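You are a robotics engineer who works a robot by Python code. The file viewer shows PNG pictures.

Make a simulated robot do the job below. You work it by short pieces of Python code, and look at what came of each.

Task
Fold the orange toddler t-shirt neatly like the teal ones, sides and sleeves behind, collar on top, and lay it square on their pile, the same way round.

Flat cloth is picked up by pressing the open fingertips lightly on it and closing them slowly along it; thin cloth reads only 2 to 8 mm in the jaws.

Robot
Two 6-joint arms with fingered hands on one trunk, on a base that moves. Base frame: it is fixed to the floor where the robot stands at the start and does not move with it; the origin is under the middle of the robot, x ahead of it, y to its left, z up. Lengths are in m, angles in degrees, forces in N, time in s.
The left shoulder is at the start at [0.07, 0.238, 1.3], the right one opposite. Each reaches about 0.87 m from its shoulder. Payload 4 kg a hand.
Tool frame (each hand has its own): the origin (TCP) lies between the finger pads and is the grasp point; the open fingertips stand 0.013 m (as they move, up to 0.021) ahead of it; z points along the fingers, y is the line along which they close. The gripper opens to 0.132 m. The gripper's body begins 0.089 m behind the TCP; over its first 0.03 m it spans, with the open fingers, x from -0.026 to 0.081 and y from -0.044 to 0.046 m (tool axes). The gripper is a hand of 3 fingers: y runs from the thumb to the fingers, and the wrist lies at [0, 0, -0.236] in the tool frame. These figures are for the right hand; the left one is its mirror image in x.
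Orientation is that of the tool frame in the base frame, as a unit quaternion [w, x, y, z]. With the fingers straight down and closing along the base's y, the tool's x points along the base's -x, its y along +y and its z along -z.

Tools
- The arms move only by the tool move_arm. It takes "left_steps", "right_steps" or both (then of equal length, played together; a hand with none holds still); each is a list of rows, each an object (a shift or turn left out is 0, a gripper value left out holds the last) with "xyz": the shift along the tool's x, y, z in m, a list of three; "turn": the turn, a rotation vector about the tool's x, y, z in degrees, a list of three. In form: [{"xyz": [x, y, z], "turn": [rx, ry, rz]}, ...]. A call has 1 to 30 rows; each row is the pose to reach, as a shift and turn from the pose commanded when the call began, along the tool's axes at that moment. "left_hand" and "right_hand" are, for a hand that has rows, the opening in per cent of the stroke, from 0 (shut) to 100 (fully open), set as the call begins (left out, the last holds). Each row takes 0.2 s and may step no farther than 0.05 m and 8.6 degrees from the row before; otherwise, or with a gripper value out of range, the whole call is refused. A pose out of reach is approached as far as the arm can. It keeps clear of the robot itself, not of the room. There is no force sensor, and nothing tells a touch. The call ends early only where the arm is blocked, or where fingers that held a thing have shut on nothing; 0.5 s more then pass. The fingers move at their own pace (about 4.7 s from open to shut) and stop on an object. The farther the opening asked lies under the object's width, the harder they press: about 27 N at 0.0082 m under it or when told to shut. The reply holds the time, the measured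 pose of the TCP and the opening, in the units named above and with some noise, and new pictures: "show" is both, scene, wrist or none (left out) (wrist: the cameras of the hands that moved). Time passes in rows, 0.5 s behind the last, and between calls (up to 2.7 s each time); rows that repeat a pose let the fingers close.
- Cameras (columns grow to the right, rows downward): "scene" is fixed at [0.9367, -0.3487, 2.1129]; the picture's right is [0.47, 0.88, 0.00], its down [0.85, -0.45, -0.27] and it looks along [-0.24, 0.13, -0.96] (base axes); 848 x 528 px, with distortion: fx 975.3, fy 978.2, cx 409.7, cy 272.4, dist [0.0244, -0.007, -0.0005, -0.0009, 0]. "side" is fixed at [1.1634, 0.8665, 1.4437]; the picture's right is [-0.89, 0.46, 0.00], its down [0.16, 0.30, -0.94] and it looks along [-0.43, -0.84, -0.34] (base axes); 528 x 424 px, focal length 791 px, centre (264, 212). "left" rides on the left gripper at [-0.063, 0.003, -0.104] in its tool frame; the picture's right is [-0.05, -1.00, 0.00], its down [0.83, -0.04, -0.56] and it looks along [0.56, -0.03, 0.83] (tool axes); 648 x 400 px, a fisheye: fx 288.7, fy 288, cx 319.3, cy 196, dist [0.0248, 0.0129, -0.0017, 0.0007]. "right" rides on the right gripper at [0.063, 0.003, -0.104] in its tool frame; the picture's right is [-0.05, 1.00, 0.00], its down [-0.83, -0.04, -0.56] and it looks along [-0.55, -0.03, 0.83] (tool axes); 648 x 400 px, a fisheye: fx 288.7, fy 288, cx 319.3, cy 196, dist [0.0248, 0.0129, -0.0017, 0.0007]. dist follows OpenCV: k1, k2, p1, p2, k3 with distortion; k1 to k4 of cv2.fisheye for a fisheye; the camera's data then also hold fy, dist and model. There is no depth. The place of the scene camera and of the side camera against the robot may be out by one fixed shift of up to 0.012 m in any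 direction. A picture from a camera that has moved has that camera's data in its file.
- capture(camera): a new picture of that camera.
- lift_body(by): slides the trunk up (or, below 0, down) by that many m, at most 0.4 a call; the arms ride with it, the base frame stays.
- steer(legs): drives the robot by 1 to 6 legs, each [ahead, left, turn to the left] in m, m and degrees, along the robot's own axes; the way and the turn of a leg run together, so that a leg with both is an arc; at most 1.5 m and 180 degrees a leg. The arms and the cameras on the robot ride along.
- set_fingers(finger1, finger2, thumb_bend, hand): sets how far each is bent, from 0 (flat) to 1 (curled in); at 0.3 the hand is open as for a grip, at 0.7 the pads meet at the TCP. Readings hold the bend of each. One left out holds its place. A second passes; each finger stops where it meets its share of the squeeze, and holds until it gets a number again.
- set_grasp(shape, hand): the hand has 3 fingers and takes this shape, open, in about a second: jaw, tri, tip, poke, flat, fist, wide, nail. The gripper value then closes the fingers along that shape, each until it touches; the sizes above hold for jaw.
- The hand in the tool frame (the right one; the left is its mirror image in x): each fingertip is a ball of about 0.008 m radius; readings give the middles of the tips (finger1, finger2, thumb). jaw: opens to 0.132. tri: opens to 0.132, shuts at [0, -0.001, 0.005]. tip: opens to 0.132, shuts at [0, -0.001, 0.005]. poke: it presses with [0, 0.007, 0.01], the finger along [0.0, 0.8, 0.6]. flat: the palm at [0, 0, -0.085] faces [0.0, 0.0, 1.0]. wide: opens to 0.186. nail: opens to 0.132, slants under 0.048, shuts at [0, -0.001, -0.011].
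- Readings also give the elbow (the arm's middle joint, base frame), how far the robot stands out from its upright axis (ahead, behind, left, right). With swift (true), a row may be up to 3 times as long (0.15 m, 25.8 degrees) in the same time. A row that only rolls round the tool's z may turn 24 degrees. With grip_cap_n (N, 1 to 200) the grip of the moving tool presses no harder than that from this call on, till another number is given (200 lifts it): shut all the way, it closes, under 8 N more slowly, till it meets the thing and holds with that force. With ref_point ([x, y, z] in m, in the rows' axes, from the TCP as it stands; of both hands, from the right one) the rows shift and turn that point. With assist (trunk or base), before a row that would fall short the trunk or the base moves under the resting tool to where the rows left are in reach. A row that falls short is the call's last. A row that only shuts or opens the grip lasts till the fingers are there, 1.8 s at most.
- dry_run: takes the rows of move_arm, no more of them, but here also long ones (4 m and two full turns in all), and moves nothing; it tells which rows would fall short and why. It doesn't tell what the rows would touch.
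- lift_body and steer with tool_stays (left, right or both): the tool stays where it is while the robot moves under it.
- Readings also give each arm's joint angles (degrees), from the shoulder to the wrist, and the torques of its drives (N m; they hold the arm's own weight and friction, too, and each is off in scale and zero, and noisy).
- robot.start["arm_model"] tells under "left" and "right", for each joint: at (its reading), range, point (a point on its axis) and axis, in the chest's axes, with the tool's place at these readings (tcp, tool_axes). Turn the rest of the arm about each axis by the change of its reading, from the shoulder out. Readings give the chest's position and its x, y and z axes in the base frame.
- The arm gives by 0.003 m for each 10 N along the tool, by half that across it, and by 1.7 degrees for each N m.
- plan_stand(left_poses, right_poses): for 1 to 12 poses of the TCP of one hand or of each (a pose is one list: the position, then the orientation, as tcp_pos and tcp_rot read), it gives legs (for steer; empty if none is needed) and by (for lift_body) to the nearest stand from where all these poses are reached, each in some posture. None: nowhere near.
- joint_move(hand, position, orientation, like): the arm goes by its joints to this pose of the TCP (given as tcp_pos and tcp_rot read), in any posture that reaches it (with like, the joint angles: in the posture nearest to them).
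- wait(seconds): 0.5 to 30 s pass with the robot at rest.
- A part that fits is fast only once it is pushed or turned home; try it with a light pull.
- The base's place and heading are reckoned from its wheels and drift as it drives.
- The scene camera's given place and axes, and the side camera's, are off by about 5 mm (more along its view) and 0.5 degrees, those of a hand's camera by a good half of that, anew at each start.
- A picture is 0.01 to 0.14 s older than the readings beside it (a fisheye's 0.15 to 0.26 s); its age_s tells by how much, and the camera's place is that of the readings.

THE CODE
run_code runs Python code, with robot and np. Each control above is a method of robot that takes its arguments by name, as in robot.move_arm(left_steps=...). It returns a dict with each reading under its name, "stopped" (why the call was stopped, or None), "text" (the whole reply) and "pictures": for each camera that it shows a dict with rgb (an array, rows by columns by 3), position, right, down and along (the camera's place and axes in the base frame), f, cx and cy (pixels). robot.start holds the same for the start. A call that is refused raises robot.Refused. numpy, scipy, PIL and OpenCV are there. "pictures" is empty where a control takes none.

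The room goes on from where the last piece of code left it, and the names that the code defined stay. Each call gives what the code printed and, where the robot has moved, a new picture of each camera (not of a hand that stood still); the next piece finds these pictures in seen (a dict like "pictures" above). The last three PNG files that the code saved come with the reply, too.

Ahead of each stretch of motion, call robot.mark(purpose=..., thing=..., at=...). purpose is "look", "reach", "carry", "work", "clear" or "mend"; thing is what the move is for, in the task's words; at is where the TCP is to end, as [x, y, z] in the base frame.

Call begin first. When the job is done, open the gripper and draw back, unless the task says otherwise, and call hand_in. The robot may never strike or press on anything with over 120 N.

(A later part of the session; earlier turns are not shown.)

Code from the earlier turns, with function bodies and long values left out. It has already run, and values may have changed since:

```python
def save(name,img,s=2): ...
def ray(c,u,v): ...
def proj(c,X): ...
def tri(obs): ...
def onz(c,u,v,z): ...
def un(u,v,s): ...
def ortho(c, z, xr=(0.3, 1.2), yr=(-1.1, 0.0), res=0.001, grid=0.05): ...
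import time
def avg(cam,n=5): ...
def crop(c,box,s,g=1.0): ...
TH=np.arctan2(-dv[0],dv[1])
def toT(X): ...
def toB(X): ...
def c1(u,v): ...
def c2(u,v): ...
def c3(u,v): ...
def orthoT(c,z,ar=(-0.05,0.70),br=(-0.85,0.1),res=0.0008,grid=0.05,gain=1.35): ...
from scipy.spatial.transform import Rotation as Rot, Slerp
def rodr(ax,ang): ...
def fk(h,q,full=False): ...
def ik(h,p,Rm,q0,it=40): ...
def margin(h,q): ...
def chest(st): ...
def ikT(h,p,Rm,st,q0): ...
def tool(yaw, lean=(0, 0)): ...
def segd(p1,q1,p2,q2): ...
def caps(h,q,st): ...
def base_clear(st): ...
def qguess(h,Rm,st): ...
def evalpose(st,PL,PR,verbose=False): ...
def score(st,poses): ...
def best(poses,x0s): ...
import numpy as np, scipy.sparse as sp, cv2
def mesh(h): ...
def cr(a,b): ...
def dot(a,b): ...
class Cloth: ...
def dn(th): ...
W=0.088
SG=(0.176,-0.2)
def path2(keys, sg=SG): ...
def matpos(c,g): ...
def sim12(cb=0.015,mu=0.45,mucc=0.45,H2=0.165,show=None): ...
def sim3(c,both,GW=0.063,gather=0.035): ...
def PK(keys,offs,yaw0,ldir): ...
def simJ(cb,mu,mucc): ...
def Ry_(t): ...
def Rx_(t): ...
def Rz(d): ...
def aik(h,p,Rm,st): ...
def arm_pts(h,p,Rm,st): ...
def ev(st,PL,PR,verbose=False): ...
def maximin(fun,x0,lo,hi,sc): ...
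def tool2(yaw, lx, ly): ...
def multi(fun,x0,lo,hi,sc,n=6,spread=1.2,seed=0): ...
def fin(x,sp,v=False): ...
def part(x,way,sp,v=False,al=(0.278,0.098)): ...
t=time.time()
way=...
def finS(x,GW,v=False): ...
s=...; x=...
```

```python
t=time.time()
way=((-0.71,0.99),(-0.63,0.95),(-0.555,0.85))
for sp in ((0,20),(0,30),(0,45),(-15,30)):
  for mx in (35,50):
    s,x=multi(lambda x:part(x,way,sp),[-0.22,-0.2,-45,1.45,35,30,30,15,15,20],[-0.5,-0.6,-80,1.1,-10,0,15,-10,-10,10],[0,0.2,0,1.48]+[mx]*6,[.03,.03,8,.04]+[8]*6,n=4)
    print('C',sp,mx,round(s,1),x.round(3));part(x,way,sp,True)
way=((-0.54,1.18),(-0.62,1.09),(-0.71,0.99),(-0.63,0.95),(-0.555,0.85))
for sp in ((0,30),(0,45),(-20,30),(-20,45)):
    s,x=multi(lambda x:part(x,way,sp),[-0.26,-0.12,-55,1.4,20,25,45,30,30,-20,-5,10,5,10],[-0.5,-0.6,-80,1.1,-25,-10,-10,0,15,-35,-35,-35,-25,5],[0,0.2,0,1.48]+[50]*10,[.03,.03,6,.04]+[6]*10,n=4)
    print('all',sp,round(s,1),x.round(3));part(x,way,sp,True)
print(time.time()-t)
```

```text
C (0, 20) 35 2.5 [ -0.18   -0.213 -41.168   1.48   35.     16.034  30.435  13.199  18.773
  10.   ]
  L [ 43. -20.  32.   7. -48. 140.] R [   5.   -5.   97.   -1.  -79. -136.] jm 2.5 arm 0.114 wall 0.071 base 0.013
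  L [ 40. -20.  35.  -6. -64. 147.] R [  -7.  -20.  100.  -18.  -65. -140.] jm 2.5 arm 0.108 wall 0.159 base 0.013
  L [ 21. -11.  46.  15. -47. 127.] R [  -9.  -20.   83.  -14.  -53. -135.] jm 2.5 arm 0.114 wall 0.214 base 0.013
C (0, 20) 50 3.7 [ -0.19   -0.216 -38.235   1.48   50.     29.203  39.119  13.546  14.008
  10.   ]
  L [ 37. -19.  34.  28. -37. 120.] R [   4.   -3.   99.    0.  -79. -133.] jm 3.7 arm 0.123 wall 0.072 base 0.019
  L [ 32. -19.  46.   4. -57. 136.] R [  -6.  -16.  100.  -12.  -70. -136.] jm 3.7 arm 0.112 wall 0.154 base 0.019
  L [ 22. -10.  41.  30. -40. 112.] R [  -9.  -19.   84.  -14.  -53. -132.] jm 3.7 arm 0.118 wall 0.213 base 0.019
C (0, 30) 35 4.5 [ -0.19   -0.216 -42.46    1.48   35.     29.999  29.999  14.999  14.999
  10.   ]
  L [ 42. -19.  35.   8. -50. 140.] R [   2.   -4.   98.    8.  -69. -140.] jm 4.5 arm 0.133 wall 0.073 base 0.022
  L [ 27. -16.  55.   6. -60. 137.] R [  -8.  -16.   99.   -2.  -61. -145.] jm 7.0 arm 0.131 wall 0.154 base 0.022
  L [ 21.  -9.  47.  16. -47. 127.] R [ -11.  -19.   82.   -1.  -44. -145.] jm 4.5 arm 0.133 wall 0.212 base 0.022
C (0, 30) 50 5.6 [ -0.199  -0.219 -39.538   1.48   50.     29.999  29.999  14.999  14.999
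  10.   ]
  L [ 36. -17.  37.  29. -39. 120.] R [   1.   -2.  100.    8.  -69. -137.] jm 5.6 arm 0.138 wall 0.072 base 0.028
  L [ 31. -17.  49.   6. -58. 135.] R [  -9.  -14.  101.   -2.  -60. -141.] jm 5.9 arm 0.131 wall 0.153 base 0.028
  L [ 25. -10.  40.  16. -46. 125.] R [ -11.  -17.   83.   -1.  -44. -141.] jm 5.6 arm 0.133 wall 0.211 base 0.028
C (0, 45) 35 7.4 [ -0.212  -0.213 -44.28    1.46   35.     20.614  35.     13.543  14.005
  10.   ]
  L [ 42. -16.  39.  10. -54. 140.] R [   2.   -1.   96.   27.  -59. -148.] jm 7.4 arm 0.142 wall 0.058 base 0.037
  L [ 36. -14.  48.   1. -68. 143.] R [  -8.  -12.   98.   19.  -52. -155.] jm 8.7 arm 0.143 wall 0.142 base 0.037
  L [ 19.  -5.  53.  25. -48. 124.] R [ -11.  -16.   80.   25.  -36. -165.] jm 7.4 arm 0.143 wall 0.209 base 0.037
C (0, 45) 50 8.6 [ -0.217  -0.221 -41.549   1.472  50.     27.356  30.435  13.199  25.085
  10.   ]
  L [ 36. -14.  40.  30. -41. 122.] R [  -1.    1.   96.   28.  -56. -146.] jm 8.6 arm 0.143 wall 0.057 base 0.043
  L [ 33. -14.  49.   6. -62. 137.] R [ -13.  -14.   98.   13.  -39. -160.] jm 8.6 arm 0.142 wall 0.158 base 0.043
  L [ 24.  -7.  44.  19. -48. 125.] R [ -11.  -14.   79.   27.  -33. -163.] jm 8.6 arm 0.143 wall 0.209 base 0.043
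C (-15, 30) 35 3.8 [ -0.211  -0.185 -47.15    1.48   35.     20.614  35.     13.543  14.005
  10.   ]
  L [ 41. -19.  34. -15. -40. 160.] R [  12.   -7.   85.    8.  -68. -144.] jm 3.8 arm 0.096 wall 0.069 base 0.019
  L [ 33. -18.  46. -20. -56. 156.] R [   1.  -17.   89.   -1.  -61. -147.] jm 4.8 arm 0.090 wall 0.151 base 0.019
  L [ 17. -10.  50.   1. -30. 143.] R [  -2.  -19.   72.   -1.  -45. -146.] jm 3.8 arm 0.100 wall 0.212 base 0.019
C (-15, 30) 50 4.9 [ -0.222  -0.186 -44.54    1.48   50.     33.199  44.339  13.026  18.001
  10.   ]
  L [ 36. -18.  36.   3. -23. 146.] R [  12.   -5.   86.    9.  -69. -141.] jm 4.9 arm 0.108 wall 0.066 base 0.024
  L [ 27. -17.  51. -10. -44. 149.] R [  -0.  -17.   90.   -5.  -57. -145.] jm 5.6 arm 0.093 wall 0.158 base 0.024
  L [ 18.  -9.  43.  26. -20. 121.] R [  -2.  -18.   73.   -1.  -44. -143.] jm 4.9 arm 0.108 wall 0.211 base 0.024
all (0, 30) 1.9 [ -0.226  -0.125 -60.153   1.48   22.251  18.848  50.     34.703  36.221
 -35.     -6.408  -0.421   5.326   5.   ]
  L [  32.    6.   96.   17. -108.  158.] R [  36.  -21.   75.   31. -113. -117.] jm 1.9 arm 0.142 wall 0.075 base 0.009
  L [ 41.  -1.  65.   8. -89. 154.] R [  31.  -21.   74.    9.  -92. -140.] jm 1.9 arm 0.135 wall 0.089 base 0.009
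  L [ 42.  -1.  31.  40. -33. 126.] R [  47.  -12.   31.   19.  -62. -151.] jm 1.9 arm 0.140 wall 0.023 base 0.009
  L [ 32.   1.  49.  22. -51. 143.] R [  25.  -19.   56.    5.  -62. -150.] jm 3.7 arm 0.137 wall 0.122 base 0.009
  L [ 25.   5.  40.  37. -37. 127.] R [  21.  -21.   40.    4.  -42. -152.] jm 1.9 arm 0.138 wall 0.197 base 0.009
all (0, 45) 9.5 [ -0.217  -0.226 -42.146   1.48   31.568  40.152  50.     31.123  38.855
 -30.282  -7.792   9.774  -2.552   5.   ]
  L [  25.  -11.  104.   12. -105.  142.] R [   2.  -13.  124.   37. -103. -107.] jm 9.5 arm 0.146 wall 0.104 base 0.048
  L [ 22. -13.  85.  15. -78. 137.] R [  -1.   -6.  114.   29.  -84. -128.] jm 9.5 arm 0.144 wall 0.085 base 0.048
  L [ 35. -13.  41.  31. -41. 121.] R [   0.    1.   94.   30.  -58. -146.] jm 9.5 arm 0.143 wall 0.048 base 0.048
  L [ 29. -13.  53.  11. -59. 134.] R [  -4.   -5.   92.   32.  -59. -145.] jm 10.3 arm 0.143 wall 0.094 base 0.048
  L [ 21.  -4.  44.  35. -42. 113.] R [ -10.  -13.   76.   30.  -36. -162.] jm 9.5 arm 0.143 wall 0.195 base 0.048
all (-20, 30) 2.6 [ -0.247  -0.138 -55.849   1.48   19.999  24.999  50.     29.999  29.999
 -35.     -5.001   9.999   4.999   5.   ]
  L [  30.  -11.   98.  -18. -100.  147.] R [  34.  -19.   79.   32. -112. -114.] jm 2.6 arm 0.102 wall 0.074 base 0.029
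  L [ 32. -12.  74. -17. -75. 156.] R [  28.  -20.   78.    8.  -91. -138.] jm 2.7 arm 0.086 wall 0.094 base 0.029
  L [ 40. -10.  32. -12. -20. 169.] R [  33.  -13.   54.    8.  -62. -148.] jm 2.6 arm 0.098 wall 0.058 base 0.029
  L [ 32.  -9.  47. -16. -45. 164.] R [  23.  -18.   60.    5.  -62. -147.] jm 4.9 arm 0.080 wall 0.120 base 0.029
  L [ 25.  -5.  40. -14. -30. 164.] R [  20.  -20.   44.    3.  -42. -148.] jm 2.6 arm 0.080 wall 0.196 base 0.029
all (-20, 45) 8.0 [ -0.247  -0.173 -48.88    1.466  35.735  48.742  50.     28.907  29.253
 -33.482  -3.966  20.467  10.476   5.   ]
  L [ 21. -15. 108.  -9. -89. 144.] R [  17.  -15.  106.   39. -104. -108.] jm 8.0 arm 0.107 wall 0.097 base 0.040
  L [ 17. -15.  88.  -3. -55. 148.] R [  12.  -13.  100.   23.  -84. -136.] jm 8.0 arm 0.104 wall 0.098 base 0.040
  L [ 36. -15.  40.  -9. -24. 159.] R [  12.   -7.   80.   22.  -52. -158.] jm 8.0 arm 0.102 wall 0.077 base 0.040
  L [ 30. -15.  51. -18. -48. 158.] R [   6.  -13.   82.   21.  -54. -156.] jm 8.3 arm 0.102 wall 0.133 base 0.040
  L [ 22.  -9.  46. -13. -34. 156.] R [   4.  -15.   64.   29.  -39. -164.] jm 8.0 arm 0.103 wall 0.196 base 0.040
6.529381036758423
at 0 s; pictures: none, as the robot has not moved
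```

```python
C0=np.array([0.3215,-0.251,0]);GW1=0.135;kz=np.array([0,0,1.])
def j1(x,th,v=False):
    st=x[:4];F=np.array([x[4],x[5],0]);d,n=dn(th);sl,sr=x[6],x[7]
    o=[[base_clear(st)*200,(-0.10-st[0])*400]]
    top=F+0.23*d
    way=[(C0,0.812,0,0,0),(C0*0.6+top*0.4,0.96,th*0.35,x[8],x[9]),(top,1.05,th,x[10],x[11]),(F+0.12*d,0.94,th,x[12],x[13]),(F+0.02*d,0.815,th,x[14],x[15])]
    for M,z,t_,l1,l2 in way:
        dd,nn=dn(t_)
        o.append(ev(st,(M-GW1*nn+z*kz,tool2(90+t_,sl,l1)),(M+GW1*nn+z*kz,tool2(90+t_,-sr,l2)),v))
    # cloth stays on the table, off the pile
    o.append([((F-0.167*n)[0]-0.02)*1000,((F+0.167*n)[1]+0.50)*1000,(0.0-(F+0.114*d-0.24*n)[1])*1000,(-0.02-(F+0.227*d-0.167*n)[1])*1000])
    return np.concatenate(o)
def j2(x,th,F,sp,v=False):
    st=x[:4];d,n=dn(th);o=[[base_clear(st)*200,(-0.10-st[0])*400]];G=F-0.088*n
    for M,z,t_,l1,l2 in [(G,0.812,th,0,0),(G+x[4]*n*0.6,1.0,th,x[5]/2,x[6]/2),(G+x[4]*n,1.18,th,x[5],x[6])]:
        dd,nn=dn(t_)
        o.append(ev(st,(M+0.205*dd+z*kz,tool2(180+t_,-sp[0],l1)),(M+0.025*dd+z*kz,tool2(180+t_,sp[1],l2)),v))
    return np.concatenate(o)
t=time.time()
for th in (-15,-30,-45,-60):
    s,x=multi(lambda x:j1(x,th),[-0.15,-0.42,20,1.42,0.2,-0.33,0,0,0,0,0,-10,-10,-20,-20,-30],[-0.5,-0.6,-30,1.1,0.05,-0.5,-3,-3,-30,-30,-30,-30,-35,-35,-45,-45],[0,0.2,60,1.48,0.4,-0.1,8,8,30,30,30,30,15,15,-15,-15],[.03,.03,6,.04,.03,.03,5,5]+[8]*8,n=4)
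    print('J1',th,round(s,1),x.round(3));j1(x,th,True)
    F=np.array([x[4],x[5],0])
    for sp in ((0,20),(0,40)):
        s,y=multi(lambda y:j2(y,th,F,sp),[-0.28,-0.25,-10,1.45,0.1,0,0],[-0.6,-0.6,-60,1.1,0,-40,-40],[0,0.3,60,1.48,0.2,40,40],[.03,.05,8,.04,.04,8,8],n=4)
        print('   J2',sp,round(s,1),y.round(3));j2(y,th,F,sp,True)
print(time.time()-t)
```

```text
J1 -15 -6.1 [ -0.085  -0.51   32.883   1.39    0.226  -0.276   8.     -3.     -0.984
   3.938  -5.141  -7.058  -2.707 -25.439 -15.    -26.801]
  L [-14. -29.  98. -23. -76.  53.] R [ 51. -15.  11. -13. -61. -39.] jm -6.1 arm 0.116 wall 0.048 base -0.030
  L [  -3.  -20.  119.  -17. -108.   43.] R [ 57. -23.  25. -17. -86. -30.] jm -1.0 arm 0.116 wall 0.048 base -0.030
  L [  14.   16.  118.   21. -121.   52.] R [ 73. -29.  11. -10. -78. -13.] jm -6.1 arm 0.116 wall 0.048 base -0.030
  L [  -8.   -4.  122.    0. -107.   41.] R [ 15. -29.  84. -15. -78. -39.] jm -6.1 arm 0.122 wall 0.048 base -0.030
  L [-32. -29. 112. -26. -60.  31.] R [ -1. -18.  85.  -1. -62. -45.] jm -6.1 arm 0.118 wall 0.048 base -0.030
   J2 (0, 20) 6.8 [-0.359 -0.267  8.838  1.382  0.181 40.    17.116]
  L [ 37. -11.  38.  -9. -76. 165.] R [  12.  -16.   73.    2.  -76. -154.] jm 6.8 arm 0.110 wall 0.228 base 0.157
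  L [ 41. -15.  63.  -6. -86. 164.] R [  28.  -14.   85.    1.  -97. -153.] jm 8.2 arm 0.112 wall 0.228 base 0.157
  L [ 51. -16.  71.  -1. -84. 165.] R [  49.  -11.   83.    1. -108. -151.] jm 6.8 arm 0.116 wall 0.228 base 0.157
   J2 (0, 40) 10.6 [-0.35  -0.318 11.418  1.369  0.135 40.    17.031]
  L [ 37.  -9.  43.  -7. -80. 160.] R [   5.  -12.   77.   25.  -66. -161.] jm 10.6 arm 0.142 wall 0.182 base 0.165
  L [ 37. -12.  74.  -2. -92. 159.] R [  16.  -12.   98.   19.  -88. -152.] jm 10.6 arm 0.142 wall 0.182 base 0.165
  L [ 46. -12.  86.   4. -94. 161.] R [  37.  -11.  102.   18. -104. -146.] jm 10.6 arm 0.143 wall 0.182 base 0.165
J1 -30 -4.8 [ -0.088  -0.521  21.24    1.261   0.329  -0.301   8.     -3.    -13.795
 -13.636 -28.496 -25.287 -14.896 -16.711 -15.    -22.54 ]
  L [ -15.  -28.  126.  -23. -100.   53.] R [ 62. -28.  11. -16. -74. -40.] jm -4.8 arm 0.111 wall 0.002 base -0.024
  L [  10.  -24.  131.  -37. -120.   34.] R [ 60. -27.  40.  -8. -90. -36.] jm -4.8 arm 0.112 wall 0.002 base -0.024
  L [  31.    6.  116.   -6. -120.   31.] R [ 84. -26.  11.   0. -70. -13.] jm -4.8 arm 0.116 wall 0.002 base -0.024
  L [  13.   -5.  123.   -9. -120.   32.] R [ 45. -28.  63. -16. -94. -24.] jm -4.8 arm 0.116 wall 0.002 base -0.024
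  L [-14. -28. 124. -26. -89.  22.] R [ 16. -24.  87. -13. -83. -36.] jm -4.8 arm 0.108 wall 0.002 base -0.024
   J2 (0, 20) 6.7 [-0.27  -0.164 -1.32   1.29   0.159 40.    32.143]
  L [ 47. -14.  38.  -9. -86. 162.] R [  16.  -16.   84.    1.  -90. -148.] jm 6.7 arm 0.110 wall 0.317 base 0.033
  L [ 54. -16.  56.  -4. -92. 162.] R [  32.  -16.   95.   -6. -104. -151.] jm 6.7 arm 0.110 wall 0.317 base 0.033
  L [ 67. -16.  59.   4. -88. 165.] R [  52.  -15.   94.  -12. -108. -156.] jm 6.7 arm 0.111 wall 0.317 base 0.033
   J2 (0, 40) 9.6 [-0.274 -0.219  1.337  1.269  0.188 40.    12.124]
  L [ 48. -11.  41.  -8. -90. 157.] R [   8.  -13.   92.   21.  -79. -149.] jm 9.6 arm 0.142 wall 0.265 base 0.048
  L [ 61. -13.  47.   1. -90. 160.] R [  33.   -5.   93.   25.  -97. -139.] jm 9.6 arm 0.142 wall 0.265 base 0.048
  L [ 78. -13.  41.  10. -81. 162.] R [  60.   -0.   80.   29. -105. -137.] jm 9.6 arm 0.143 wall 0.265 base 0.048
J1 -45 -4.7 [ -0.088  -0.52   21.282   1.262   0.334  -0.294  -2.778  -3.    -15.059
 -13.636 -17.489 -20.414 -14.897 -20.92  -22.277 -21.269]
  L [  -8.  -28.  119.  -31. -110.   55.] R [ 62. -28.  11. -16. -74. -40.] jm -4.7 arm 0.075 wall 0.003 base -0.023
  L [  17.  -28.  118.  -49. -120.   29.] R [ 59. -25.  44.  -8. -92. -33.] jm -4.7 arm 0.080 wall 0.003 base -0.023
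  L [  48.   -1.   87.  -11. -120.   17.] R [ 85. -22.  11.  -4. -76.  -1.] jm -4.7 arm 0.093 wall 0.003 base -0.023
  L [  23.  -10.  107.  -20. -117.   15.] R [ 37. -28.  76. -21. -94. -15.] jm -4.7 arm 0.094 wall 0.003 base -0.023
  L [ -9. -28. 117. -35. -84.  11.] R [ 11. -28.  92. -22. -82. -24.] jm -4.7 arm 0.073 wall 0.003 base -0.023
   J2 (0, 20) 2.8 [ -0.277   0.058 -25.872   1.125   0.075  32.114  16.637]
  L [ 67.  -6.  33.  -2. -99. 166.] R [  46.  -20.   66.    3. -103. -147.] jm 2.8 arm 0.110 wall 0.458 base 0.014
  L [  77.   -6.   45.    3. -106.  167.] R [  68.  -19.   62.    5. -112. -143.] jm 2.8 arm 0.111 wall 0.448 base 0.014
  L [ 98.  -5.  33.   8. -99. 169.] R [  99.  -15.   33.   10. -106. -143.] jm 2.8 arm 0.113 wall 0.449 base 0.014
   J2 (0, 40) 3.4 [ -0.269  -0.113  -8.538   1.161   0.127  40.    -40.   ]
  L [ 62. -11.  33.  -5. -96. 152.] R [  16.  -20.  100.   12.  -91. -139.] jm 3.4 arm 0.142 wall 0.362 base 0.017
  L [ 74. -11.  42.   6. -99. 155.] R [  50.   -2.   82.   44. -111. -111.] jm 4.5 arm 0.144 wall 0.314 base 0.017
  L [ 92.  -9.  33.  17. -89. 158.] R [  88.    4.   33.   60. -112. -104.] jm 3.4 arm 0.149 wall 0.243 base 0.017
J1 -60 -4.6 [ -0.088  -0.52   21.285   1.262   0.353  -0.299  -3.     -3.    -13.63
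 -13.636 -16.384 -14.272 -14.897 -24.199 -32.035 -15.   ]
  L [  -7.  -28.  118.  -31. -110.   55.] R [ 62. -28.  11. -16. -74. -40.] jm -4.6 arm 0.074 wall 0.003 base -0.023
  L [  20.  -28.  113.  -46. -120.   27.] R [ 56. -22.  50.  -8. -94. -32.] jm -4.6 arm 0.087 wall 0.003 base -0.023
  L [  59.   -6.   65.  -10. -109.    9.] R [ 86. -17.  11.  -6. -83.   9.] jm -4.6 arm 0.092 wall 0.003 base -0.023
  L [  31.  -11.   94.  -17. -111.    6.] R [ 31. -27.  86. -26. -93.  -6.] jm -3.6 arm 0.094 wall 0.003 base -0.023
  L [ -8. -23. 114. -26. -72.   0.] R [ 12. -28.  93. -28. -89. -10.] jm -4.6 arm 0.095 wall 0.003 base -0.023
   J2 (0, 20) -8.3 [-0.079 -0.238 -7.355  1.48   0.2   -2.559 -7.423]
  L [ 42.  -4.  11.  -4. -53. 133.] R [  -1.  -31.   57.  -27.  -43. -115.] jm -8.3 arm 0.110 wall 0.238 base -0.042
  L [ 48. -15.  36. -11. -86. 139.] R [   1.  -31.   97.  -16.  -84. -130.] jm -8.3 arm 0.086 wall 0.238 base -0.042
  L [ 78. -20.  11.  -5. -92. 147.] R [  24.  -20.  107.   -2. -119. -121.] jm -8.3 arm 0.109 wall 0.238 base -0.042
   J2 (0, 40) -5.5 [ -0.086  -0.248  -9.977   1.48    0.2    -3.944 -13.738]
  L [ 42.  -1.  11.  -1. -53. 131.] R [  -7.  -29.   56.    4.  -21. -145.] jm -5.5 arm 0.142 wall 0.226 base -0.028
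  L [ 46. -11.  41.  -9. -88. 138.] R [  -7.  -29.  100.    6.  -68. -139.] jm -5.5 arm 0.142 wall 0.226 base -0.028
  L [ 78. -16.  11.  -5. -93. 146.] R [  14.  -16.  113.   18. -102. -117.] jm -5.5 arm 0.142 wall 0.226 base -0.028
20.479302406311035
at 0 s; pictures: none, as the robot has not moved
```

```python
def sides(x,th,v=False,two=False):
    st=x[:4];C=np.array([x[4],x[5],0]);d,n=dn(th);o=[[base_clear(st)*200,(-0.12-st[0])*400]]
    G0=C0-W*np.array([1.,0,0]);F=C-W*n;A=F+0.22*n;G=C+W*n
    way=[(G0,0.812,0,0,0),(G0*0.7+A*0.3,0.92,th*0.3,x[6]/2,x[7]/2),(A,1.0,th,x[6],x[7]),(F+0.02*n,0.815,th,x[8],x[9]),
         (G,0.812,th,0,0),(G-0.16*n,0.975,th,x[10],x[11]),(G-0.02*n,0.815,th,x[12],x[13])]
    for i,(M,z,t_,l1,l2) in enumerate(way):
        dd,nn=dn(t_)
        o.append(ev(st,(M+SG[0]*dd+z*kz,tool2(t_,0,l1)),(M+SG[1]*dd+z*kz,tool2(t_,0,l2)),v))
    o.append([((C-0.227*d-W*n)[0]-0.02)*1000,((C-0.227*d+0.167*n)[1]+0.505)*1000,(-0.0-(C+0.227*d-0.054*n)[1])*1000,(-0.0-(C+0.205*d-W*n)[1])*1000])
    return np.concatenate(o)
def midp(x,th,C,GW,v=False):
    st=x[:4];d,n=dn(th);o=[[base_clear(st)*200,(-0.12-st[0])*400]]
    o.append(ev(st,(C-GW*n+0.815*kz,tool2(270+th,-x[4],0)),(C+GW*n+0.815*kz,tool2(90+th,-x[5],0)),v))
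    return np.concatenate(o)
t=time.time()
for th in (-20,-30,-40,-50):
    s,x=multi(lambda x:sides(x,th),[-0.3,-0.15,-12,1.4,0.21,-0.23,-10,-10,-25,-25,-15,-15,10,10],[-0.6,-0.6,-50,1.1,0.1,-0.4,-25,-25,-40,-40,-30,-30,10,10],[0,0.3,30,1.48,0.4,-0.1,5,5,-20,-20,0,0,30,30],[.03,.04,6,.04,.02,.02]+[8]*8,n=3)
    print('sides',th,round(s,1),x.round(3));sides(x,th,True)
    C=np.array([x[4],x[5],0])
    for ml in (10,18):
        s,y=multi(lambda y:midp(y,th,C,0.05),[-0.23,-0.45,22,1.42,10,10],[-0.6,-0.6,-20,1.1,0,0],[0,0.3,60,1.48,ml,ml],[.03,.04,6,.04,5,5],n=3)
        print('   mid',round(s,1),y.round(3));midp(y,th,C,0.05,True)
print(time.time()-t)
```

```text
sides -20 1.4 [ -0.27   -0.121 -12.794   1.363   0.192  -0.233 -10.004 -10.004 -25.004
 -25.004 -15.004 -11.708  10.     10.   ]
  L [ 12. -12.  80. -11. -93.  15.] R [ 29.  -3.  57.  -3. -86. -11.] jm 11.4 arm 0.212 wall 0.277 base 0.007
  L [  19.  -14.   90.  -14. -104.    7.] R [  27.   -3.   80.   -2. -102.   -6.] jm 9.2 arm 0.212 wall 0.273 base 0.007
  L [  38.  -11.   75.   -8. -103.   -4.] R [  30.   -3.   90.   -5. -110.    7.] jm 5.0 arm 0.212 wall 0.276 base 0.007
  L [-15. -11. 107.  -6. -67. -11.] R [-24. -14. 113. -13. -63.   2.] jm 9.3 arm 0.212 wall 0.352 base 0.007
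  L [ 36.  -8.  45.  -7. -81.  -1.] R [ 23.  -3.  66.  -2. -89.   8.] jm 12.4 arm 0.212 wall 0.277 base 0.007
  L [  -2.  -20.  126.  -18. -107.  -18.] R [  -8.  -22.  133.  -23. -110.   -9.] jm 1.4 arm 0.122 wall 0.351 base 0.007
  L [ 44.  -8.  30.  -6. -85.  -0.] R [ 28.  -2.  59.  -0. -97.   8.] jm 1.4 arm 0.212 wall 0.270 base 0.007
   mid 0.4 [-0.166 -0.433 28.761  1.48  10.    10.   ]
  L [  -6.  -23.   74.  -16.  -62. -136.] R [ 21. -17.  42.  -8. -70. -31.] jm 0.4 arm 0.002 wall 0.111 base 0.051
   mid 5.9 [-0.135 -0.454 29.684  1.479 18.    18.   ]
  L [ -13.  -17.   83.   -2.  -59. -144.] R [ 23. -17.  37.  -0. -71. -32.] jm 5.9 arm 0.034 wall 0.094 base 0.029
sides -30 -2.9 [ -0.26   -0.054 -24.99    1.363   0.207  -0.228 -10.003 -10.003 -25.003
 -25.003 -15.003  -1.65   10.     10.   ]
  L [  7.  -8.  87.  -8. -95.  25.] R [ 50.  -8.  20.  -5. -70. -17.] jm -2.9 arm 0.212 wall 0.278 base -0.015
  L [  16.   -8.   95.  -10. -107.   15.] R [ 36.  -8.  64.  -6. -96. -12.] jm 8.4 arm 0.212 wall 0.271 base -0.015
  L [  41.   -4.   72.   -3. -102.   -3.] R [  35.  -10.   81.  -10. -106.    6.] jm 9.1 arm 0.212 wall 0.283 base -0.015
  L [-13.  -2. 105.   1. -68.  -6.] R [-19. -22. 108. -20. -62.  -2.] jm 1.5 arm 0.212 wall 0.411 base -0.015
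  L [ 40.  -3.  40.  -2. -79.  -3.] R [ 31.  -8.  54.  -7. -85.   9.] jm 8.1 arm 0.212 wall 0.284 base -0.015
  L [   1.   -4.  124.   -3. -111.   -7.] R [   4.  -26.  119.  -30. -118.   -9.] jm -2.9 arm 0.186 wall 0.371 base -0.015
  L [ 50.  -3.  20.  -2. -80.  -2.] R [ 37.  -7.  44.  -4. -91.  10.] jm -2.9 arm 0.212 wall 0.274 base -0.015
   mid 0.4 [-0.166 -0.431 29.047  1.48  10.    10.   ]
  L [  -1.  -21.   70.  -14.  -64. -145.] R [ 20. -16.  44.  -6. -70. -22.] jm 2.1 arm 0.002 wall 0.115 base 0.053
   mid 7.7 [-0.143 -0.446 28.918  1.48  18.    18.   ]
  L [  -7.  -15.   78.    1.  -61. -152.] R [ 22. -15.  39.   2. -70. -25.] jm 7.7 arm 0.034 wall 0.099 base 0.038
sides -40 -4.0 [ -0.226   0.107 -33.199   1.193   0.229  -0.21  -23.415 -11.837 -25.004
 -25.004 -30.    -29.822  10.     10.   ]
  L [  19.  -27.   98.  -29. -116.   29.] R [ 71.  -2.  12.  -1. -83. -31.] jm -4.0 arm 0.199 wall 0.280 base -0.020
  L [  32.  -27.   99.  -34. -119.   14.] R [  60.    0.   54.    2. -108.  -20.] jm -4.0 arm 0.212 wall 0.277 base -0.020
  L [  57.  -11.   71.   -6. -105.   -2.] R [  58.   -2.   73.   -3. -119.    6.] jm -4.0 arm 0.213 wall 0.315 base -0.020
  L [  5. -17. 117. -13. -97. -14.] R [ -2. -16. 126. -17. -97.  -4.] jm 6.1 arm 0.167 wall 0.469 base -0.020
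  L [ 56.  -9.  40.  -5. -96.  -0.] R [  43.   -2.   65.   -1. -108.    7.] jm 7.1 arm 0.212 wall 0.312 base -0.020
  L [  21.  -24.  130.  -23. -119.  -21.] R [  16.  -27.  139.  -34. -119.  -19.] jm -4.0 arm 0.073 wall 0.473 base -0.020
  L [ 70.  -8.  12.  -3. -93.   1.] R [  48.   -1.   56.    1. -114.    8.] jm -4.0 arm 0.212 wall 0.298 base -0.020
   mid 0.4 [-0.166 -0.431 29.047  1.48  10.    10.   ]
  L [   8.  -18.   61.   -9.  -65. -154.] R [ 24. -15.  38.  -5. -66. -12.] jm 5.3 arm 0.002 wall 0.115 base 0.053
   mid 8.5 [-0.205 -0.446 26.204  1.406 18.    18.   ]
  L [   7.  -14.   77.    2.  -76. -156.] R [ 32. -14.  40.   5. -78. -17.] jm 8.5 arm 0.034 wall 0.091 base 0.043
sides -50 -13.9 [ -0.221   0.034 -38.513   1.297   0.237  -0.245  -0.884 -11.457 -25.995
 -20.    -13.622  -0.     10.     11.164]
  L [   3.   -9.  105.   -9. -107.   36.] R [ 62. -13.  11.  -6. -73. -25.] jm -13.9 arm 0.212 wall 0.279 base -0.070
  L [  22.   -5.  100.   -5. -122.   22.] R [ 47. -11.  57.  -6. -99. -17.] jm -6.8 arm 0.212 wall 0.265 base -0.070
  L [  68.   -2.   32.   -1. -100.   -9.] R [  41.  -13.   82.  -15. -112.   12.] jm 2.5 arm 0.213 wall 0.294 base -0.070
  L [ -2.   8. 107.  12. -78.  -9.] R [-14. -37. 112. -35. -74.  -2.] jm -13.9 arm 0.206 wall 0.467 base -0.070
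  L [ 56.  -2.  22.  -1. -78. -10.] R [ 32. -11.  63.  -9. -95.  16.] jm -2.3 arm 0.212 wall 0.291 base -0.070
  L [  18.    7.  117.   12. -121.   -6.] R [  13.  -37.  117.  -45. -124.   -8.] jm -13.9 arm 0.200 wall 0.420 base -0.070
  L [ 62.  -2.  11.  -3. -83.  -9.] R [  39.   -9.   52.   -4. -102.   17.] jm -13.9 arm 0.212 wall 0.271 base -0.070
   mid 0.4 [-0.23 -0.45 22.    1.42 10.   10.  ]
  L [  15.  -16.   63.   -7.  -76. -157.] R [ 32. -16.  37.  -4. -72.  -8.] jm 6.1 arm 0.002 wall 0.075 base 0.045
   mid 8.5 [-0.227 -0.446 22.638  1.415 18.    18.   ]
  L [  12.  -14.   68.    3.  -74. -161.] R [ 31. -13.  40.   7. -75. -12.] jm 8.5 arm 0.034 wall 0.081 base 0.048
14.009820222854614
at 0 s; pictures: none, as the robot has not moved
```

```python
t=time.time()
for th in (-20,-25,-30):
  for le in (0,10):
    s,x=multi(lambda x:sides(x,th),[-0.29,-0.15,-14,1.38,0.22,-0.23,-10,-10,-22,-22,-5,0,le,le],[-0.6,-0.6,-50,1.1,0.1,-0.4,-25,-25,-40,-40,-30,-30,le,le],[0,0.3,30,1.48,0.4,-0.1,10,10,-20,-20,15,15,30,30],[.02,.03,4,.04,.015,.01]+[6]*8,n=6)
    print('sides',th,round(s,1),x.round(3));sides(x,th,True)
print(time.time()-t)
```

```text
sides -20 1.4 [ -0.308  -0.096 -16.17    1.35    0.192  -0.233 -21.623 -11.535 -28.45
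 -20.    -12.179 -11.449   0.      3.081]
  L [ 19.  -9.  75.  -8. -93.  19.] R [ 46.  -4.  30.  -3. -76. -12.] jm 1.4 arm 0.212 wall 0.277 base 0.040
  L [  21.  -12.   90.  -14. -100.   10.] R [ 37.  -4.  65.  -3. -97.  -8.] jm 11.3 arm 0.212 wall 0.273 base 0.040
  L [ 36.  -8.  80.  -7. -94.  -2.] R [  39.   -5.   77.   -6. -104.    5.] jm 10.7 arm 0.213 wall 0.279 base 0.040
  L [-12.  -9. 105.  -6. -65.  -7.] R [-11. -12. 106. -12. -75.   0.] jm 10.7 arm 0.212 wall 0.359 base 0.040
  L [ 46.  -6.  30.  -4. -76.   1.] R [ 36.  -4.  48.  -3. -84.   7.] jm 1.4 arm 0.212 wall 0.277 base 0.040
  L [   7.  -14.  120.  -15. -114.  -11.] R [   3.  -18.  124.  -21. -114.   -8.] jm 1.4 arm 0.167 wall 0.350 base 0.040
  L [ 38.  -6.  45.  -5. -83.   0.] R [ 34.  -4.  52.  -3. -89.   6.] jm 12.8 arm 0.212 wall 0.280 base 0.040
sides -20 1.4 [ -0.301  -0.095 -18.021   1.347   0.185  -0.233 -21.623 -11.534 -28.45
 -20.    -13.499 -10.931  10.     12.774]
  L [ 16.  -7.  79.  -7. -95.  19.] R [ 46.  -6.  30.  -4. -77. -13.] jm 1.4 arm 0.212 wall 0.278 base 0.028
  L [  19.  -10.   94.  -13. -102.   11.] R [ 37.  -6.  66.  -4. -97.  -9.] jm 12.7 arm 0.212 wall 0.273 base 0.028
  L [ 32.  -7.  86.  -6. -97.  -1.] R [  38.   -8.   79.   -7. -105.    3.] jm 9.8 arm 0.213 wall 0.279 base 0.028
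  L [-15.  -9. 109.  -6. -65.  -5.] R [-12. -14. 108. -13. -75.  -2.] jm 8.8 arm 0.212 wall 0.359 base 0.028
  L [ 38.  -5.  45.  -4. -83.   1.] R [ 35.  -6.  51.  -5. -86.   6.] jm 12.6 arm 0.212 wall 0.277 base 0.028
  L [   3.  -13.  125.  -14. -114.  -10.] R [   2.  -22.  125.  -24. -114.  -11.] jm 1.4 arm 0.153 wall 0.350 base 0.028
  L [ 46.  -4.  30.  -3. -87.   2.] R [ 46.  -5.  30.  -2. -89.   6.] jm 1.4 arm 0.212 wall 0.266 base 0.028
sides -25 0.1 [ -0.252  -0.125  -8.468   1.375   0.196  -0.229 -25.     -7.897 -20.
 -27.347  -4.255  -9.805   0.326   0.   ]
  L [ 11. -16.  78. -16. -89.  12.] R [ 22.   2.  67.   2. -88.  -9.] jm 6.7 arm 0.212 wall 0.277 base 0.000
  L [ 12. -22.  94. -22. -93.  -1.] R [  19.    4.   89.    4. -105.   -1.] jm 1.0 arm 0.212 wall 0.271 base 0.000
  L [ 28. -18.  85. -11. -88. -14.] R [  22.    4.  101.    2. -115.   16.] jm 0.1 arm 0.214 wall 0.276 base 0.000
  L [ -9. -12. 100.  -6. -72. -20.] R [-33. -16. 115. -19. -54.  12.] jm 6.8 arm 0.212 wall 0.350 base 0.000
  L [ 44. -12.  28.  -9. -72.  -5.] R [ 13.   2.  78.   2. -91.  16.] jm 0.1 arm 0.212 wall 0.281 base 0.000
  L [   7.  -21.  114.  -22. -115.  -25.] R [ -16.  -23.  138.  -25. -108.   -2.] jm 0.1 arm 0.134 wall 0.350 base 0.000
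  L [ 36. -13.  43. -10. -79.  -7.] R [  9.   2.  84.   1. -93.  16.] jm 10.4 arm 0.212 wall 0.290 base 0.000
sides -25 0.1 [ -0.26   -0.099 -12.39    1.337   0.196  -0.229 -25.    -12.434 -20.
 -27.346 -11.288 -11.446  10.     10.   ]
  L [ 12. -16.  84. -16. -96.  14.] R [ 27.  -0.  65.  -0. -92. -12.] jm 6.5 arm 0.212 wall 0.278 base 0.000
  L [  14.  -22.   98.  -23. -100.    1.] R [  25.    2.   88.    2. -107.   -5.] jm 1.0 arm 0.212 wall 0.273 base 0.000
  L [ 31. -16.  88. -11. -94. -10.] R [  26.    1.  101.   -2. -115.   11.] jm 0.1 arm 0.213 wall 0.285 base 0.000
  L [ -9. -14. 107.  -8. -78. -17.] R [-30. -16. 120. -16. -63.   5.] jm 6.7 arm 0.197 wall 0.374 base 0.000
  L [ 39. -12.  43.  -9. -83.  -4.] R [ 18.   1.  78.   1. -96.  12.] jm 11.4 arm 0.212 wall 0.281 base 0.000
  L [   6.  -23.  122.  -23. -115.  -25.] R [  -8.  -23.  139.  -27. -115.   -8.] jm 0.1 arm 0.107 wall 0.372 base 0.000
  L [ 48. -11.  28.  -8. -86.  -2.] R [  22.    1.   72.    3. -104.   13.] jm 0.1 arm 0.212 wall 0.273 base 0.000
sides -30 0.7 [ -0.281  -0.008 -21.15    1.27    0.21   -0.224 -10.41  -13.165 -22.75
 -20.031 -22.088 -23.341   5.045   0.873]
  L [  18.  -18.   87.  -18. -106.   22.] R [ 47.  -1.  44.  -1. -91. -20.] jm 4.7 arm 0.212 wall 0.278 base 0.003
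  L [  31.  -18.   89.  -19. -114.   12.] R [  43.    1.   70.    2. -107.  -12.] jm 0.7 arm 0.212 wall 0.273 base 0.003
  L [  59.  -11.   55.   -6. -103.   -2.] R [  44.   -1.   83.   -3. -114.    8.] jm 0.7 arm 0.212 wall 0.293 base 0.003
  L [ -0. -15. 109. -11. -86. -13.] R [ -8. -12. 119. -13. -90.   3.] jm 7.9 arm 0.201 wall 0.407 base 0.003
  L [ 54. -10.  29.  -6. -84.  -0.] R [  35.   -0.   65.   -0. -100.    9.] jm 0.7 arm 0.212 wall 0.288 base 0.003
  L [  14.  -22.  124.  -21. -114.  -20.] R [   5.  -22.  137.  -27. -114.  -11.] jm 0.7 arm 0.107 wall 0.415 base 0.003
  L [ 55. -10.  29.  -6. -89.  -0.] R [  31.   -1.   71.   -0. -103.    9.] jm 0.7 arm 0.212 wall 0.296 base 0.003
sides -30 -0.2 [ -0.279   0.024 -26.449   1.239   0.209  -0.223 -22.192 -11.539 -28.454
 -20.    -26.433 -27.024  10.     13.08 ]
  L [  19.  -17.   92.  -17. -111.   26.] R [ 59.  -4.  27.  -2. -86. -23.] jm -0.2 arm 0.212 wall 0.279 base -0.001
  L [  29.  -19.   97.  -23. -115.   13.] R [  53.   -3.   58.   -0. -105.  -15.] jm -0.2 arm 0.212 wall 0.274 base -0.001
  L [  49.   -9.   76.   -7. -104.   -1.] R [  54.   -4.   71.   -4. -114.    4.] jm 1.4 arm 0.213 wall 0.291 base -0.001
  L [ -4. -16. 117. -12. -84. -11.] R [ -2. -13. 118. -13. -96.  -3.] jm 7.3 arm 0.188 wall 0.409 base -0.001
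  L [ 50.  -7.  44.  -5. -94.   2.] R [  42.   -3.   57.   -2. -100.    5.] jm 11.9 arm 0.212 wall 0.289 base -0.001
  L [  14.  -23.  130.  -23. -115.  -19.] R [  11.  -23.  136.  -27. -115.  -16.] jm -0.2 arm 0.093 wall 0.419 base -0.001
  L [ 59.  -7.  27.  -3. -96.   2.] R [  52.   -3.   39.   -0. -104.    6.] jm -0.2 arm 0.212 wall 0.273 base -0.001
29.952885389328003
at 0 s; pictures: none, as the robot has not moved
```

```python
def sides2(y,th,C,v=False):
    x=np.r_[y[:4],C,y[4:]];return sides(x,th,v)[:-4]
for th,C in ((-20,(0.19,-0.233)),(-25,(0.2,-0.229)),(-25,(0.225,-0.229))):
  for le in (0,10):
    s,x=multi(lambda x:sides2(x,th,C),[-0.29,-0.15,-14,1.38,-10,-10,-22,-22,-15,-15,le,le],[-0.6,-0.6,-50,1.1,-25,-25,-40,-40,-35,-35,le,le],[0,0.3,30,1.48,10,10,-20,-20,15,15,30,30],[.02,.03,4,.04]+[6]*8,n=4)
    print('sides',th,C,round(s,1),x.round(3));sides2(x,th,C,True)
print([m for m in dir(robot) if not m.startswith('_')])
```

```text
sides -20 (0.19, -0.233) 5.3 [ -0.293  -0.093 -16.158   1.361 -10.001 -10.001 -22.001 -22.001 -13.485
 -13.673   0.      0.   ]
  L [ 16. -10.  76. -10. -92.  19.] R [ 42.  -4.  36.  -3. -78. -13.] jm 5.3 arm 0.212 wall 0.278 base 0.027
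  L [  22.  -12.   86.  -12. -104.   11.] R [ 35.  -4.  68.  -2. -98.  -9.] jm 11.3 arm 0.212 wall 0.273 base 0.027
  L [  42.   -9.   70.   -7. -101.   -1.] R [  37.   -4.   79.   -5. -106.    4.] jm 9.3 arm 0.212 wall 0.277 base 0.027
  L [-10. -11. 104.  -8. -71.  -7.] R [-15. -11. 108. -11. -71.   1.] jm 12.0 arm 0.212 wall 0.362 base 0.027
  L [ 41.  -7.  36.  -5. -78.   2.] R [ 33.  -3.  52.  -3. -84.   6.] jm 5.3 arm 0.212 wall 0.278 base 0.027
  L [   2.  -18.  122.  -17. -110.  -13.] R [  -2.  -18.  127.  -19. -110.   -8.] jm 5.3 arm 0.152 wall 0.353 base 0.027
  L [ 35.  -7.  49.  -6. -83.   1.] R [ 28.  -4.  60.  -3. -88.   6.] jm 16.0 arm 0.212 wall 0.284 base 0.027
sides -20 (0.19, -0.233) 3.9 [ -0.293  -0.075 -19.049   1.337  -1.356 -17.039 -20.    -23.092 -15.961
 -16.016  10.     11.607]
  L [ 15.  -9.  81.  -9. -97.  20.] R [ 45.  -5.  34.  -4. -80. -15.] jm 3.9 arm 0.212 wall 0.278 base 0.019
  L [  26.   -9.   86.   -9. -111.   14.] R [ 36.  -5.  70.  -3. -97. -11.] jm 3.9 arm 0.212 wall 0.275 base 0.019
  L [  50.   -6.   60.   -4. -109.    2.] R [  36.   -7.   84.   -7. -102.    2.] jm 6.2 arm 0.214 wall 0.287 base 0.019
  L [-10. -12. 108. -10. -78.  -5.] R [-13. -12. 110. -10. -74.  -3.] jm 11.2 arm 0.212 wall 0.364 base 0.019
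  L [ 38.  -6.  47.  -4. -85.   3.] R [ 36.  -5.  51.  -4. -87.   4.] jm 15.1 arm 0.212 wall 0.278 base 0.019
  L [   2.  -19.  127.  -20. -111.  -13.] R [   1.  -19.  128.  -20. -111.  -12.] jm 3.9 arm 0.135 wall 0.357 base 0.019
  L [ 45.  -5.  34.  -3. -90.   3.] R [ 45.  -4.  34.  -2. -91.   4.] jm 3.9 arm 0.212 wall 0.268 base 0.019
sides -25 (0.2, -0.229) 3.2 [ -0.298  -0.041 -19.978   1.304 -10.003 -10.003 -22.003 -22.003 -19.895
 -20.474   0.      0.   ]
  L [  18.  -13.   82.  -13. -101.   22.] R [ 49.  -3.  33.  -2. -82. -17.] jm 3.2 arm 0.212 wall 0.278 base 0.016
  L [  28.  -14.   87.  -15. -111.   13.] R [  44.   -2.   63.   -1. -102.  -11.] jm 4.3 arm 0.212 wall 0.272 base 0.016
  L [  52.   -9.   61.   -6. -103.   -0.] R [  45.   -3.   75.   -4. -110.    5.] jm 5.0 arm 0.212 wall 0.281 base 0.016
  L [ -4. -13. 107. -10. -81.  -9.] R [-10. -12. 113. -12. -81.   0.] jm 10.3 arm 0.212 wall 0.386 base 0.016
  L [ 49.  -7.  33.  -5. -82.   1.] R [ 37.  -3.  55.  -2. -92.   7.] jm 3.2 arm 0.212 wall 0.282 base 0.016
  L [   9.  -20.  125.  -19. -112.  -16.] R [   3.  -20.  132.  -22. -112.  -10.] jm 3.2 arm 0.130 wall 0.387 base 0.016
  L [ 42.  -8.  47.  -6. -89.   0.] R [ 32.  -3.  63.  -3. -96.   6.] jm 14.8 arm 0.212 wall 0.290 base 0.016
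sides -25 (0.2, -0.229) 1.6 [ -0.294  -0.024 -22.847   1.279 -15.179 -10.003 -22.003 -22.003 -22.476
 -22.745  10.     10.   ]
  L [  18.  -13.   88.  -12. -106.   23.] R [ 53.  -5.  30.  -3. -84. -19.] jm 1.6 arm 0.212 wall 0.278 base 0.008
  L [  28.  -14.   93.  -16. -113.   13.] R [  48.   -4.   60.   -2. -103.  -13.] jm 1.6 arm 0.212 wall 0.273 base 0.008
  L [  48.   -8.   72.   -6. -106.    1.] R [  50.   -5.   71.   -4. -111.    4.] jm 4.2 arm 0.212 wall 0.281 base 0.008
  L [ -4. -13. 112. -11. -86.  -7.] R [ -7. -13. 115. -12. -86.  -3.] jm 9.6 arm 0.201 wall 0.386 base 0.008
  L [ 45.  -6.  46.  -4. -91.   2.] R [ 40.  -4.  54.  -3. -94.   5.] jm 13.4 arm 0.212 wall 0.282 base 0.008
  L [   9.  -21.  129.  -22. -113.  -16.] R [   7.  -21.  132.  -23. -113.  -14.] jm 1.6 arm 0.112 wall 0.391 base 0.008
  L [ 53.  -6.  30.  -3. -94.   3.] R [ 47.  -4.  43.  -2. -99.   5.] jm 1.6 arm 0.212 wall 0.273 base 0.008
sides -25 (0.225, -0.229) 2.6 [ -0.298  -0.01  -23.182   1.248 -25.    -11.48  -20.    -28.152 -27.785
 -27.927   5.026   0.   ]
  L [  21.  -14.   89.  -14. -110.   23.] R [ 55.  -4.  32.  -2. -88. -20.] jm 2.6 arm 0.212 wall 0.278 base 0.013
  L [  29.  -17.   96.  -21. -112.   12.] R [  53.   -3.   56.   -1. -104.  -13.] jm 2.6 arm 0.212 wall 0.273 base 0.013
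  L [ 49.  -8.  75.  -7. -99.   0.] R [  58.   -5.   61.   -4. -108.    4.] jm 7.4 arm 0.213 wall 0.283 base 0.013
  L [  4. -13. 109. -11. -93.  -6.] R [ -4. -13. 116. -12. -83.  -4.] jm 9.8 arm 0.206 wall 0.394 base 0.013
  L [ 55.  -6.  32.  -3. -88.   3.] R [ 50.  -4.  42.  -3. -92.   5.] jm 2.6 arm 0.212 wall 0.282 base 0.013
  L [  14.  -20.  128.  -21. -112.  -15.] R [  12.  -20.  131.  -22. -112.  -13.] jm 2.6 arm 0.122 wall 0.395 base 0.013
  L [ 55.  -6.  32.  -3. -93.   3.] R [ 44.  -4.  54.  -3. -98.   4.] jm 2.6 arm 0.212 wall 0.290 base 0.013
sides -25 (0.225, -0.229) 0.1 [ -0.289  -0.009 -24.888   1.241 -25.     -9.991 -21.991 -21.991 -27.457
 -26.03   10.     10.   ]
  L [  19.  -14.   93.  -14. -112.   24.] R [ 54.  -5.  35.  -3. -89. -20.] jm 3.0 arm 0.212 wall 0.278 base 0.000
  L [  28.  -16.  100.  -21. -115.   12.] R [  54.   -5.   56.   -2. -105.  -14.] jm 0.1 arm 0.212 wall 0.273 base 0.000
  L [  47.   -6.   80.   -6. -102.    1.] R [  60.   -6.   59.   -4. -109.    3.] jm 6.3 arm 0.213 wall 0.281 base 0.000
  L [  1. -12. 114. -11. -93.  -5.] R [  1. -14. 114. -14. -92.  -6.] jm 8.5 arm 0.200 wall 0.387 base 0.000
  L [ 49.  -5.  44.  -3. -94.   3.] R [ 49.  -5.  44.  -4. -94.   4.] jm 12.1 arm 0.212 wall 0.282 base 0.000
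  L [  14.  -19.  131.  -21. -115.  -14.] R [  14.  -23.  130.  -25. -115.  -16.] jm 0.1 arm 0.115 wall 0.394 base 0.000
  L [ 58.  -4.  28.  -2. -96.   4.] R [ 58.  -5.  28.  -2. -96.   5.] jm 0.1 arm 0.212 wall 0.273 base 0.000
['Refused', 'start']
at 0 s; pictures: none, as the robot has not moved
```

```python
def quat(R): q=Rot.from_matrix(R).as_quat();return [float(q[3]),float(q[0]),float(q[1]),float(q[2])]
def rmat(q): return Rot.from_quat([q[1],q[2],q[3],q[0]]).as_matrix()
def brief(r):
    print('t',r['time'],'stopped',r['stopped'])
    for h in ('left','right'):
        print(h,'T',toT(r[h+'_tcp_pos']),'gap',r[h+'_finger_gap'],'q',r[h+'_joint angles'],'\n    tq',r[h+'_joint torques'],'tips',r[h+'_fingertips'],'bend',r[h+'_bend'])
    print('stand',np.round(stand(r),3),'out',r['stands out'])
def stand(r):
    x,y,hd=r['robot x, y, heading'];p=toT([x,y,0]);return (p[0],p[1],hd-np.degrees(TH),r['chest position'][2])
ST1=(-0.295,-0.095,-16.5,1.36)
robot.mark(purpose='reach',thing='orange toddler t-shirt',at=toB([0.2335,-0.451,0.86]).tolist())
r=robot.lift_body(by=0.06)
Rr=tool2(16.5,0,0);pr=np.array([0.58,-0.22,1.03])
q,e=ik('right',pr-np.array([0.002,0,1.36]),Rr,[45,0,0,60,0,-100,-16]);print(q,e)
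r=robot.joint_move(hand='right',position=pr.tolist(),orientation=quat(Rr),like=q.round(1).tolist())
brief(r)
```

```text
[  38.9163   -2.4095    0.       81.628    -2.1062 -120.7089  -16.0551] 3.466709868286639e-06
Traceback (most recent call last):
  File "code22", line 16, in <module>
    r=robot.joint_move(hand='right',position=pr.tolist(),orientation=quat(Rr),like=q.round(1).tolist())
Refused: it found no way there; nothing moved
at 1 s; pictures: scene, right, left, side
```

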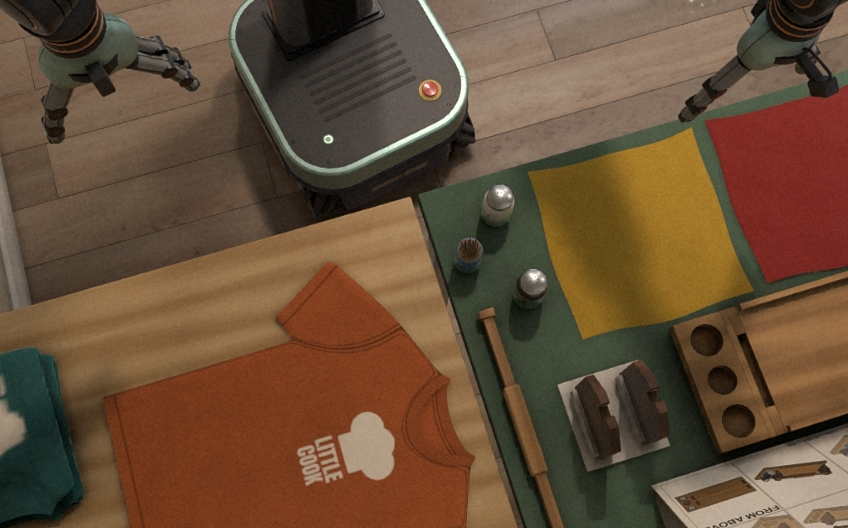

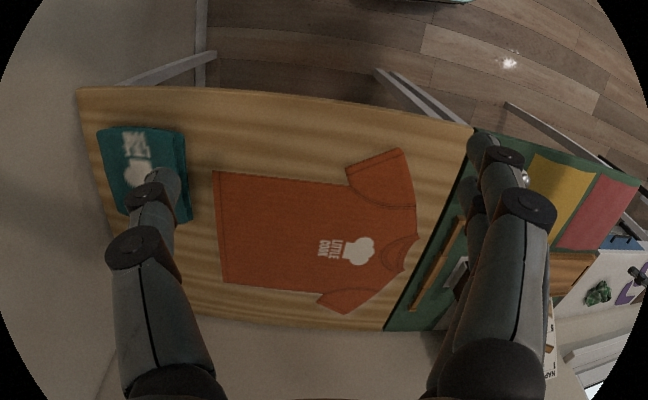

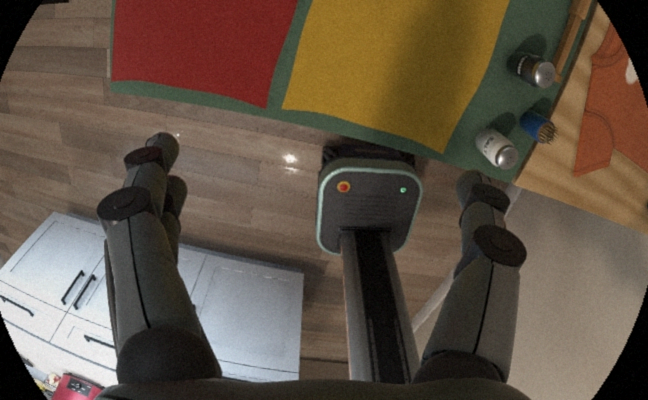

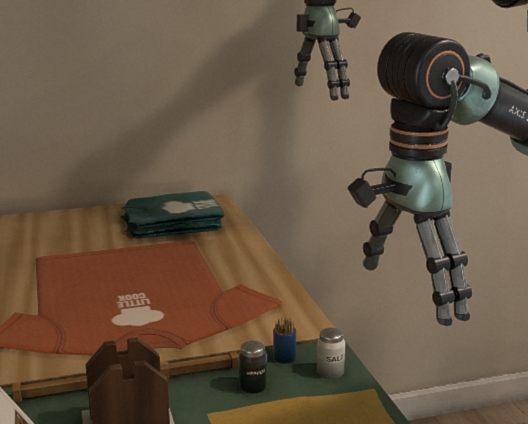

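```python
q0=np.array(r['right_joint angles']);print(q0)
cp=np.array([0.002,0,1.36])
for pr,ly in (((0.60,-0.22,0.98),-10),((0.62,-0.24,1.03),-25),((0.64,-0.26,1.08),-40)):
    Rr=tool2(16.5,0,ly);pr=np.array(pr)
    q,e=ik('right',pr-cp,Rr,[45,0,0,60,0,-100,-16]);print(pr,q.round(0),e)
    p0=fk('right',q0)[0]+cp;dev=[]
    for u in np.linspace(0,1,11):
        p=fk('right',q0+(q-q0)*u)[0]+cp;w=np.clip((p-p0)@(pr-p0)/np.sum((pr-p0)**2),0,1);dev.append(np.linalg.norm(p-p0-w*(pr-p0)))
    print('  dev',np.round(dev,2))
```

```text
[ -5.8 113.7   0.  121.5 -72.4  72.7 120. ]
[ 0.6  -0.22  0.98] [  32.   -1.    0.   84.    2. -106.  -15.] 3.0538241026221447e-06
  dev [0.   0.08 0.18 0.27 0.33 0.35 0.35 0.31 0.25 0.14 0.  ]
[ 0.62 -0.24  1.03] [  28.    6.    0.   96.   13. -100.  -13.] 3.895119275191218e-05
  dev [0.   0.06 0.15 0.24 0.3  0.33 0.33 0.29 0.23 0.13 0.  ]
[ 0.64 -0.26  1.08] [ 25.  14.   0. 103.  24. -88. -10.] 9.15633325988387e-06
  dev [0.   0.06 0.13 0.21 0.27 0.3  0.3  0.27 0.21 0.12 0.  ]
at 1 s; pictures: none, as the robot has not moved
```

```python
for pr,ly in (((0.60,-0.22,0.98),-10),((0.62,-0.24,1.03),-25),((0.64,-0.26,1.08),-40)):
    Rr=tool2(16.5,0,ly);pr=np.array(pr)
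    q,e=ik('right',pr-cp,Rr,[45,0,0,60,0,-100,-16])
    try:
        r=robot.joint_move(hand='right',position=pr.tolist(),orientation=quat(Rr),like=q.round(1).tolist());print('went',pr);brief(r);break
    except robot.Refused as ex: print(pr,ex)
```

```text
went [ 0.6  -0.22  0.98]
t 8.6 stopped None
left T [0.0727 0.3799 1.0744] gap 0.1319 q [56.3, 0.0, 0.0, 58.2, -0.1, -114.3, 90.0] 
    tq [17.07, -0.29, 0.36, 5.53, 0.11, -0.15, -0.1] tips [[-0.0121, 0.0741, 0.0054], [0.0107, 0.0741, 0.005], [-0.0002, -0.0747, 0.0047]] bend [0.3, 0.3, 0.3]
right T [ 0.1062 -0.0806  0.9798] gap 0.1319 q [30.9, -0.9, 0.0, 85.1, 2.0, -106.2, -15.5] 
    tq [14.69, -0.67, 0.29, 5.83, 0.13, 0.32, 0.03] tips [[0.0117, 0.0736, 0.005], [-0.0115, 0.0741, 0.0049], [0.0007, -0.075, 0.0036]] bend [0.3, 0.3, 0.3]
stand [-0.523  0.017 11.223  1.363] out [0.74, 0.24, 0.32, 0.29]
at 9 s; pictures: scene, right, side
```

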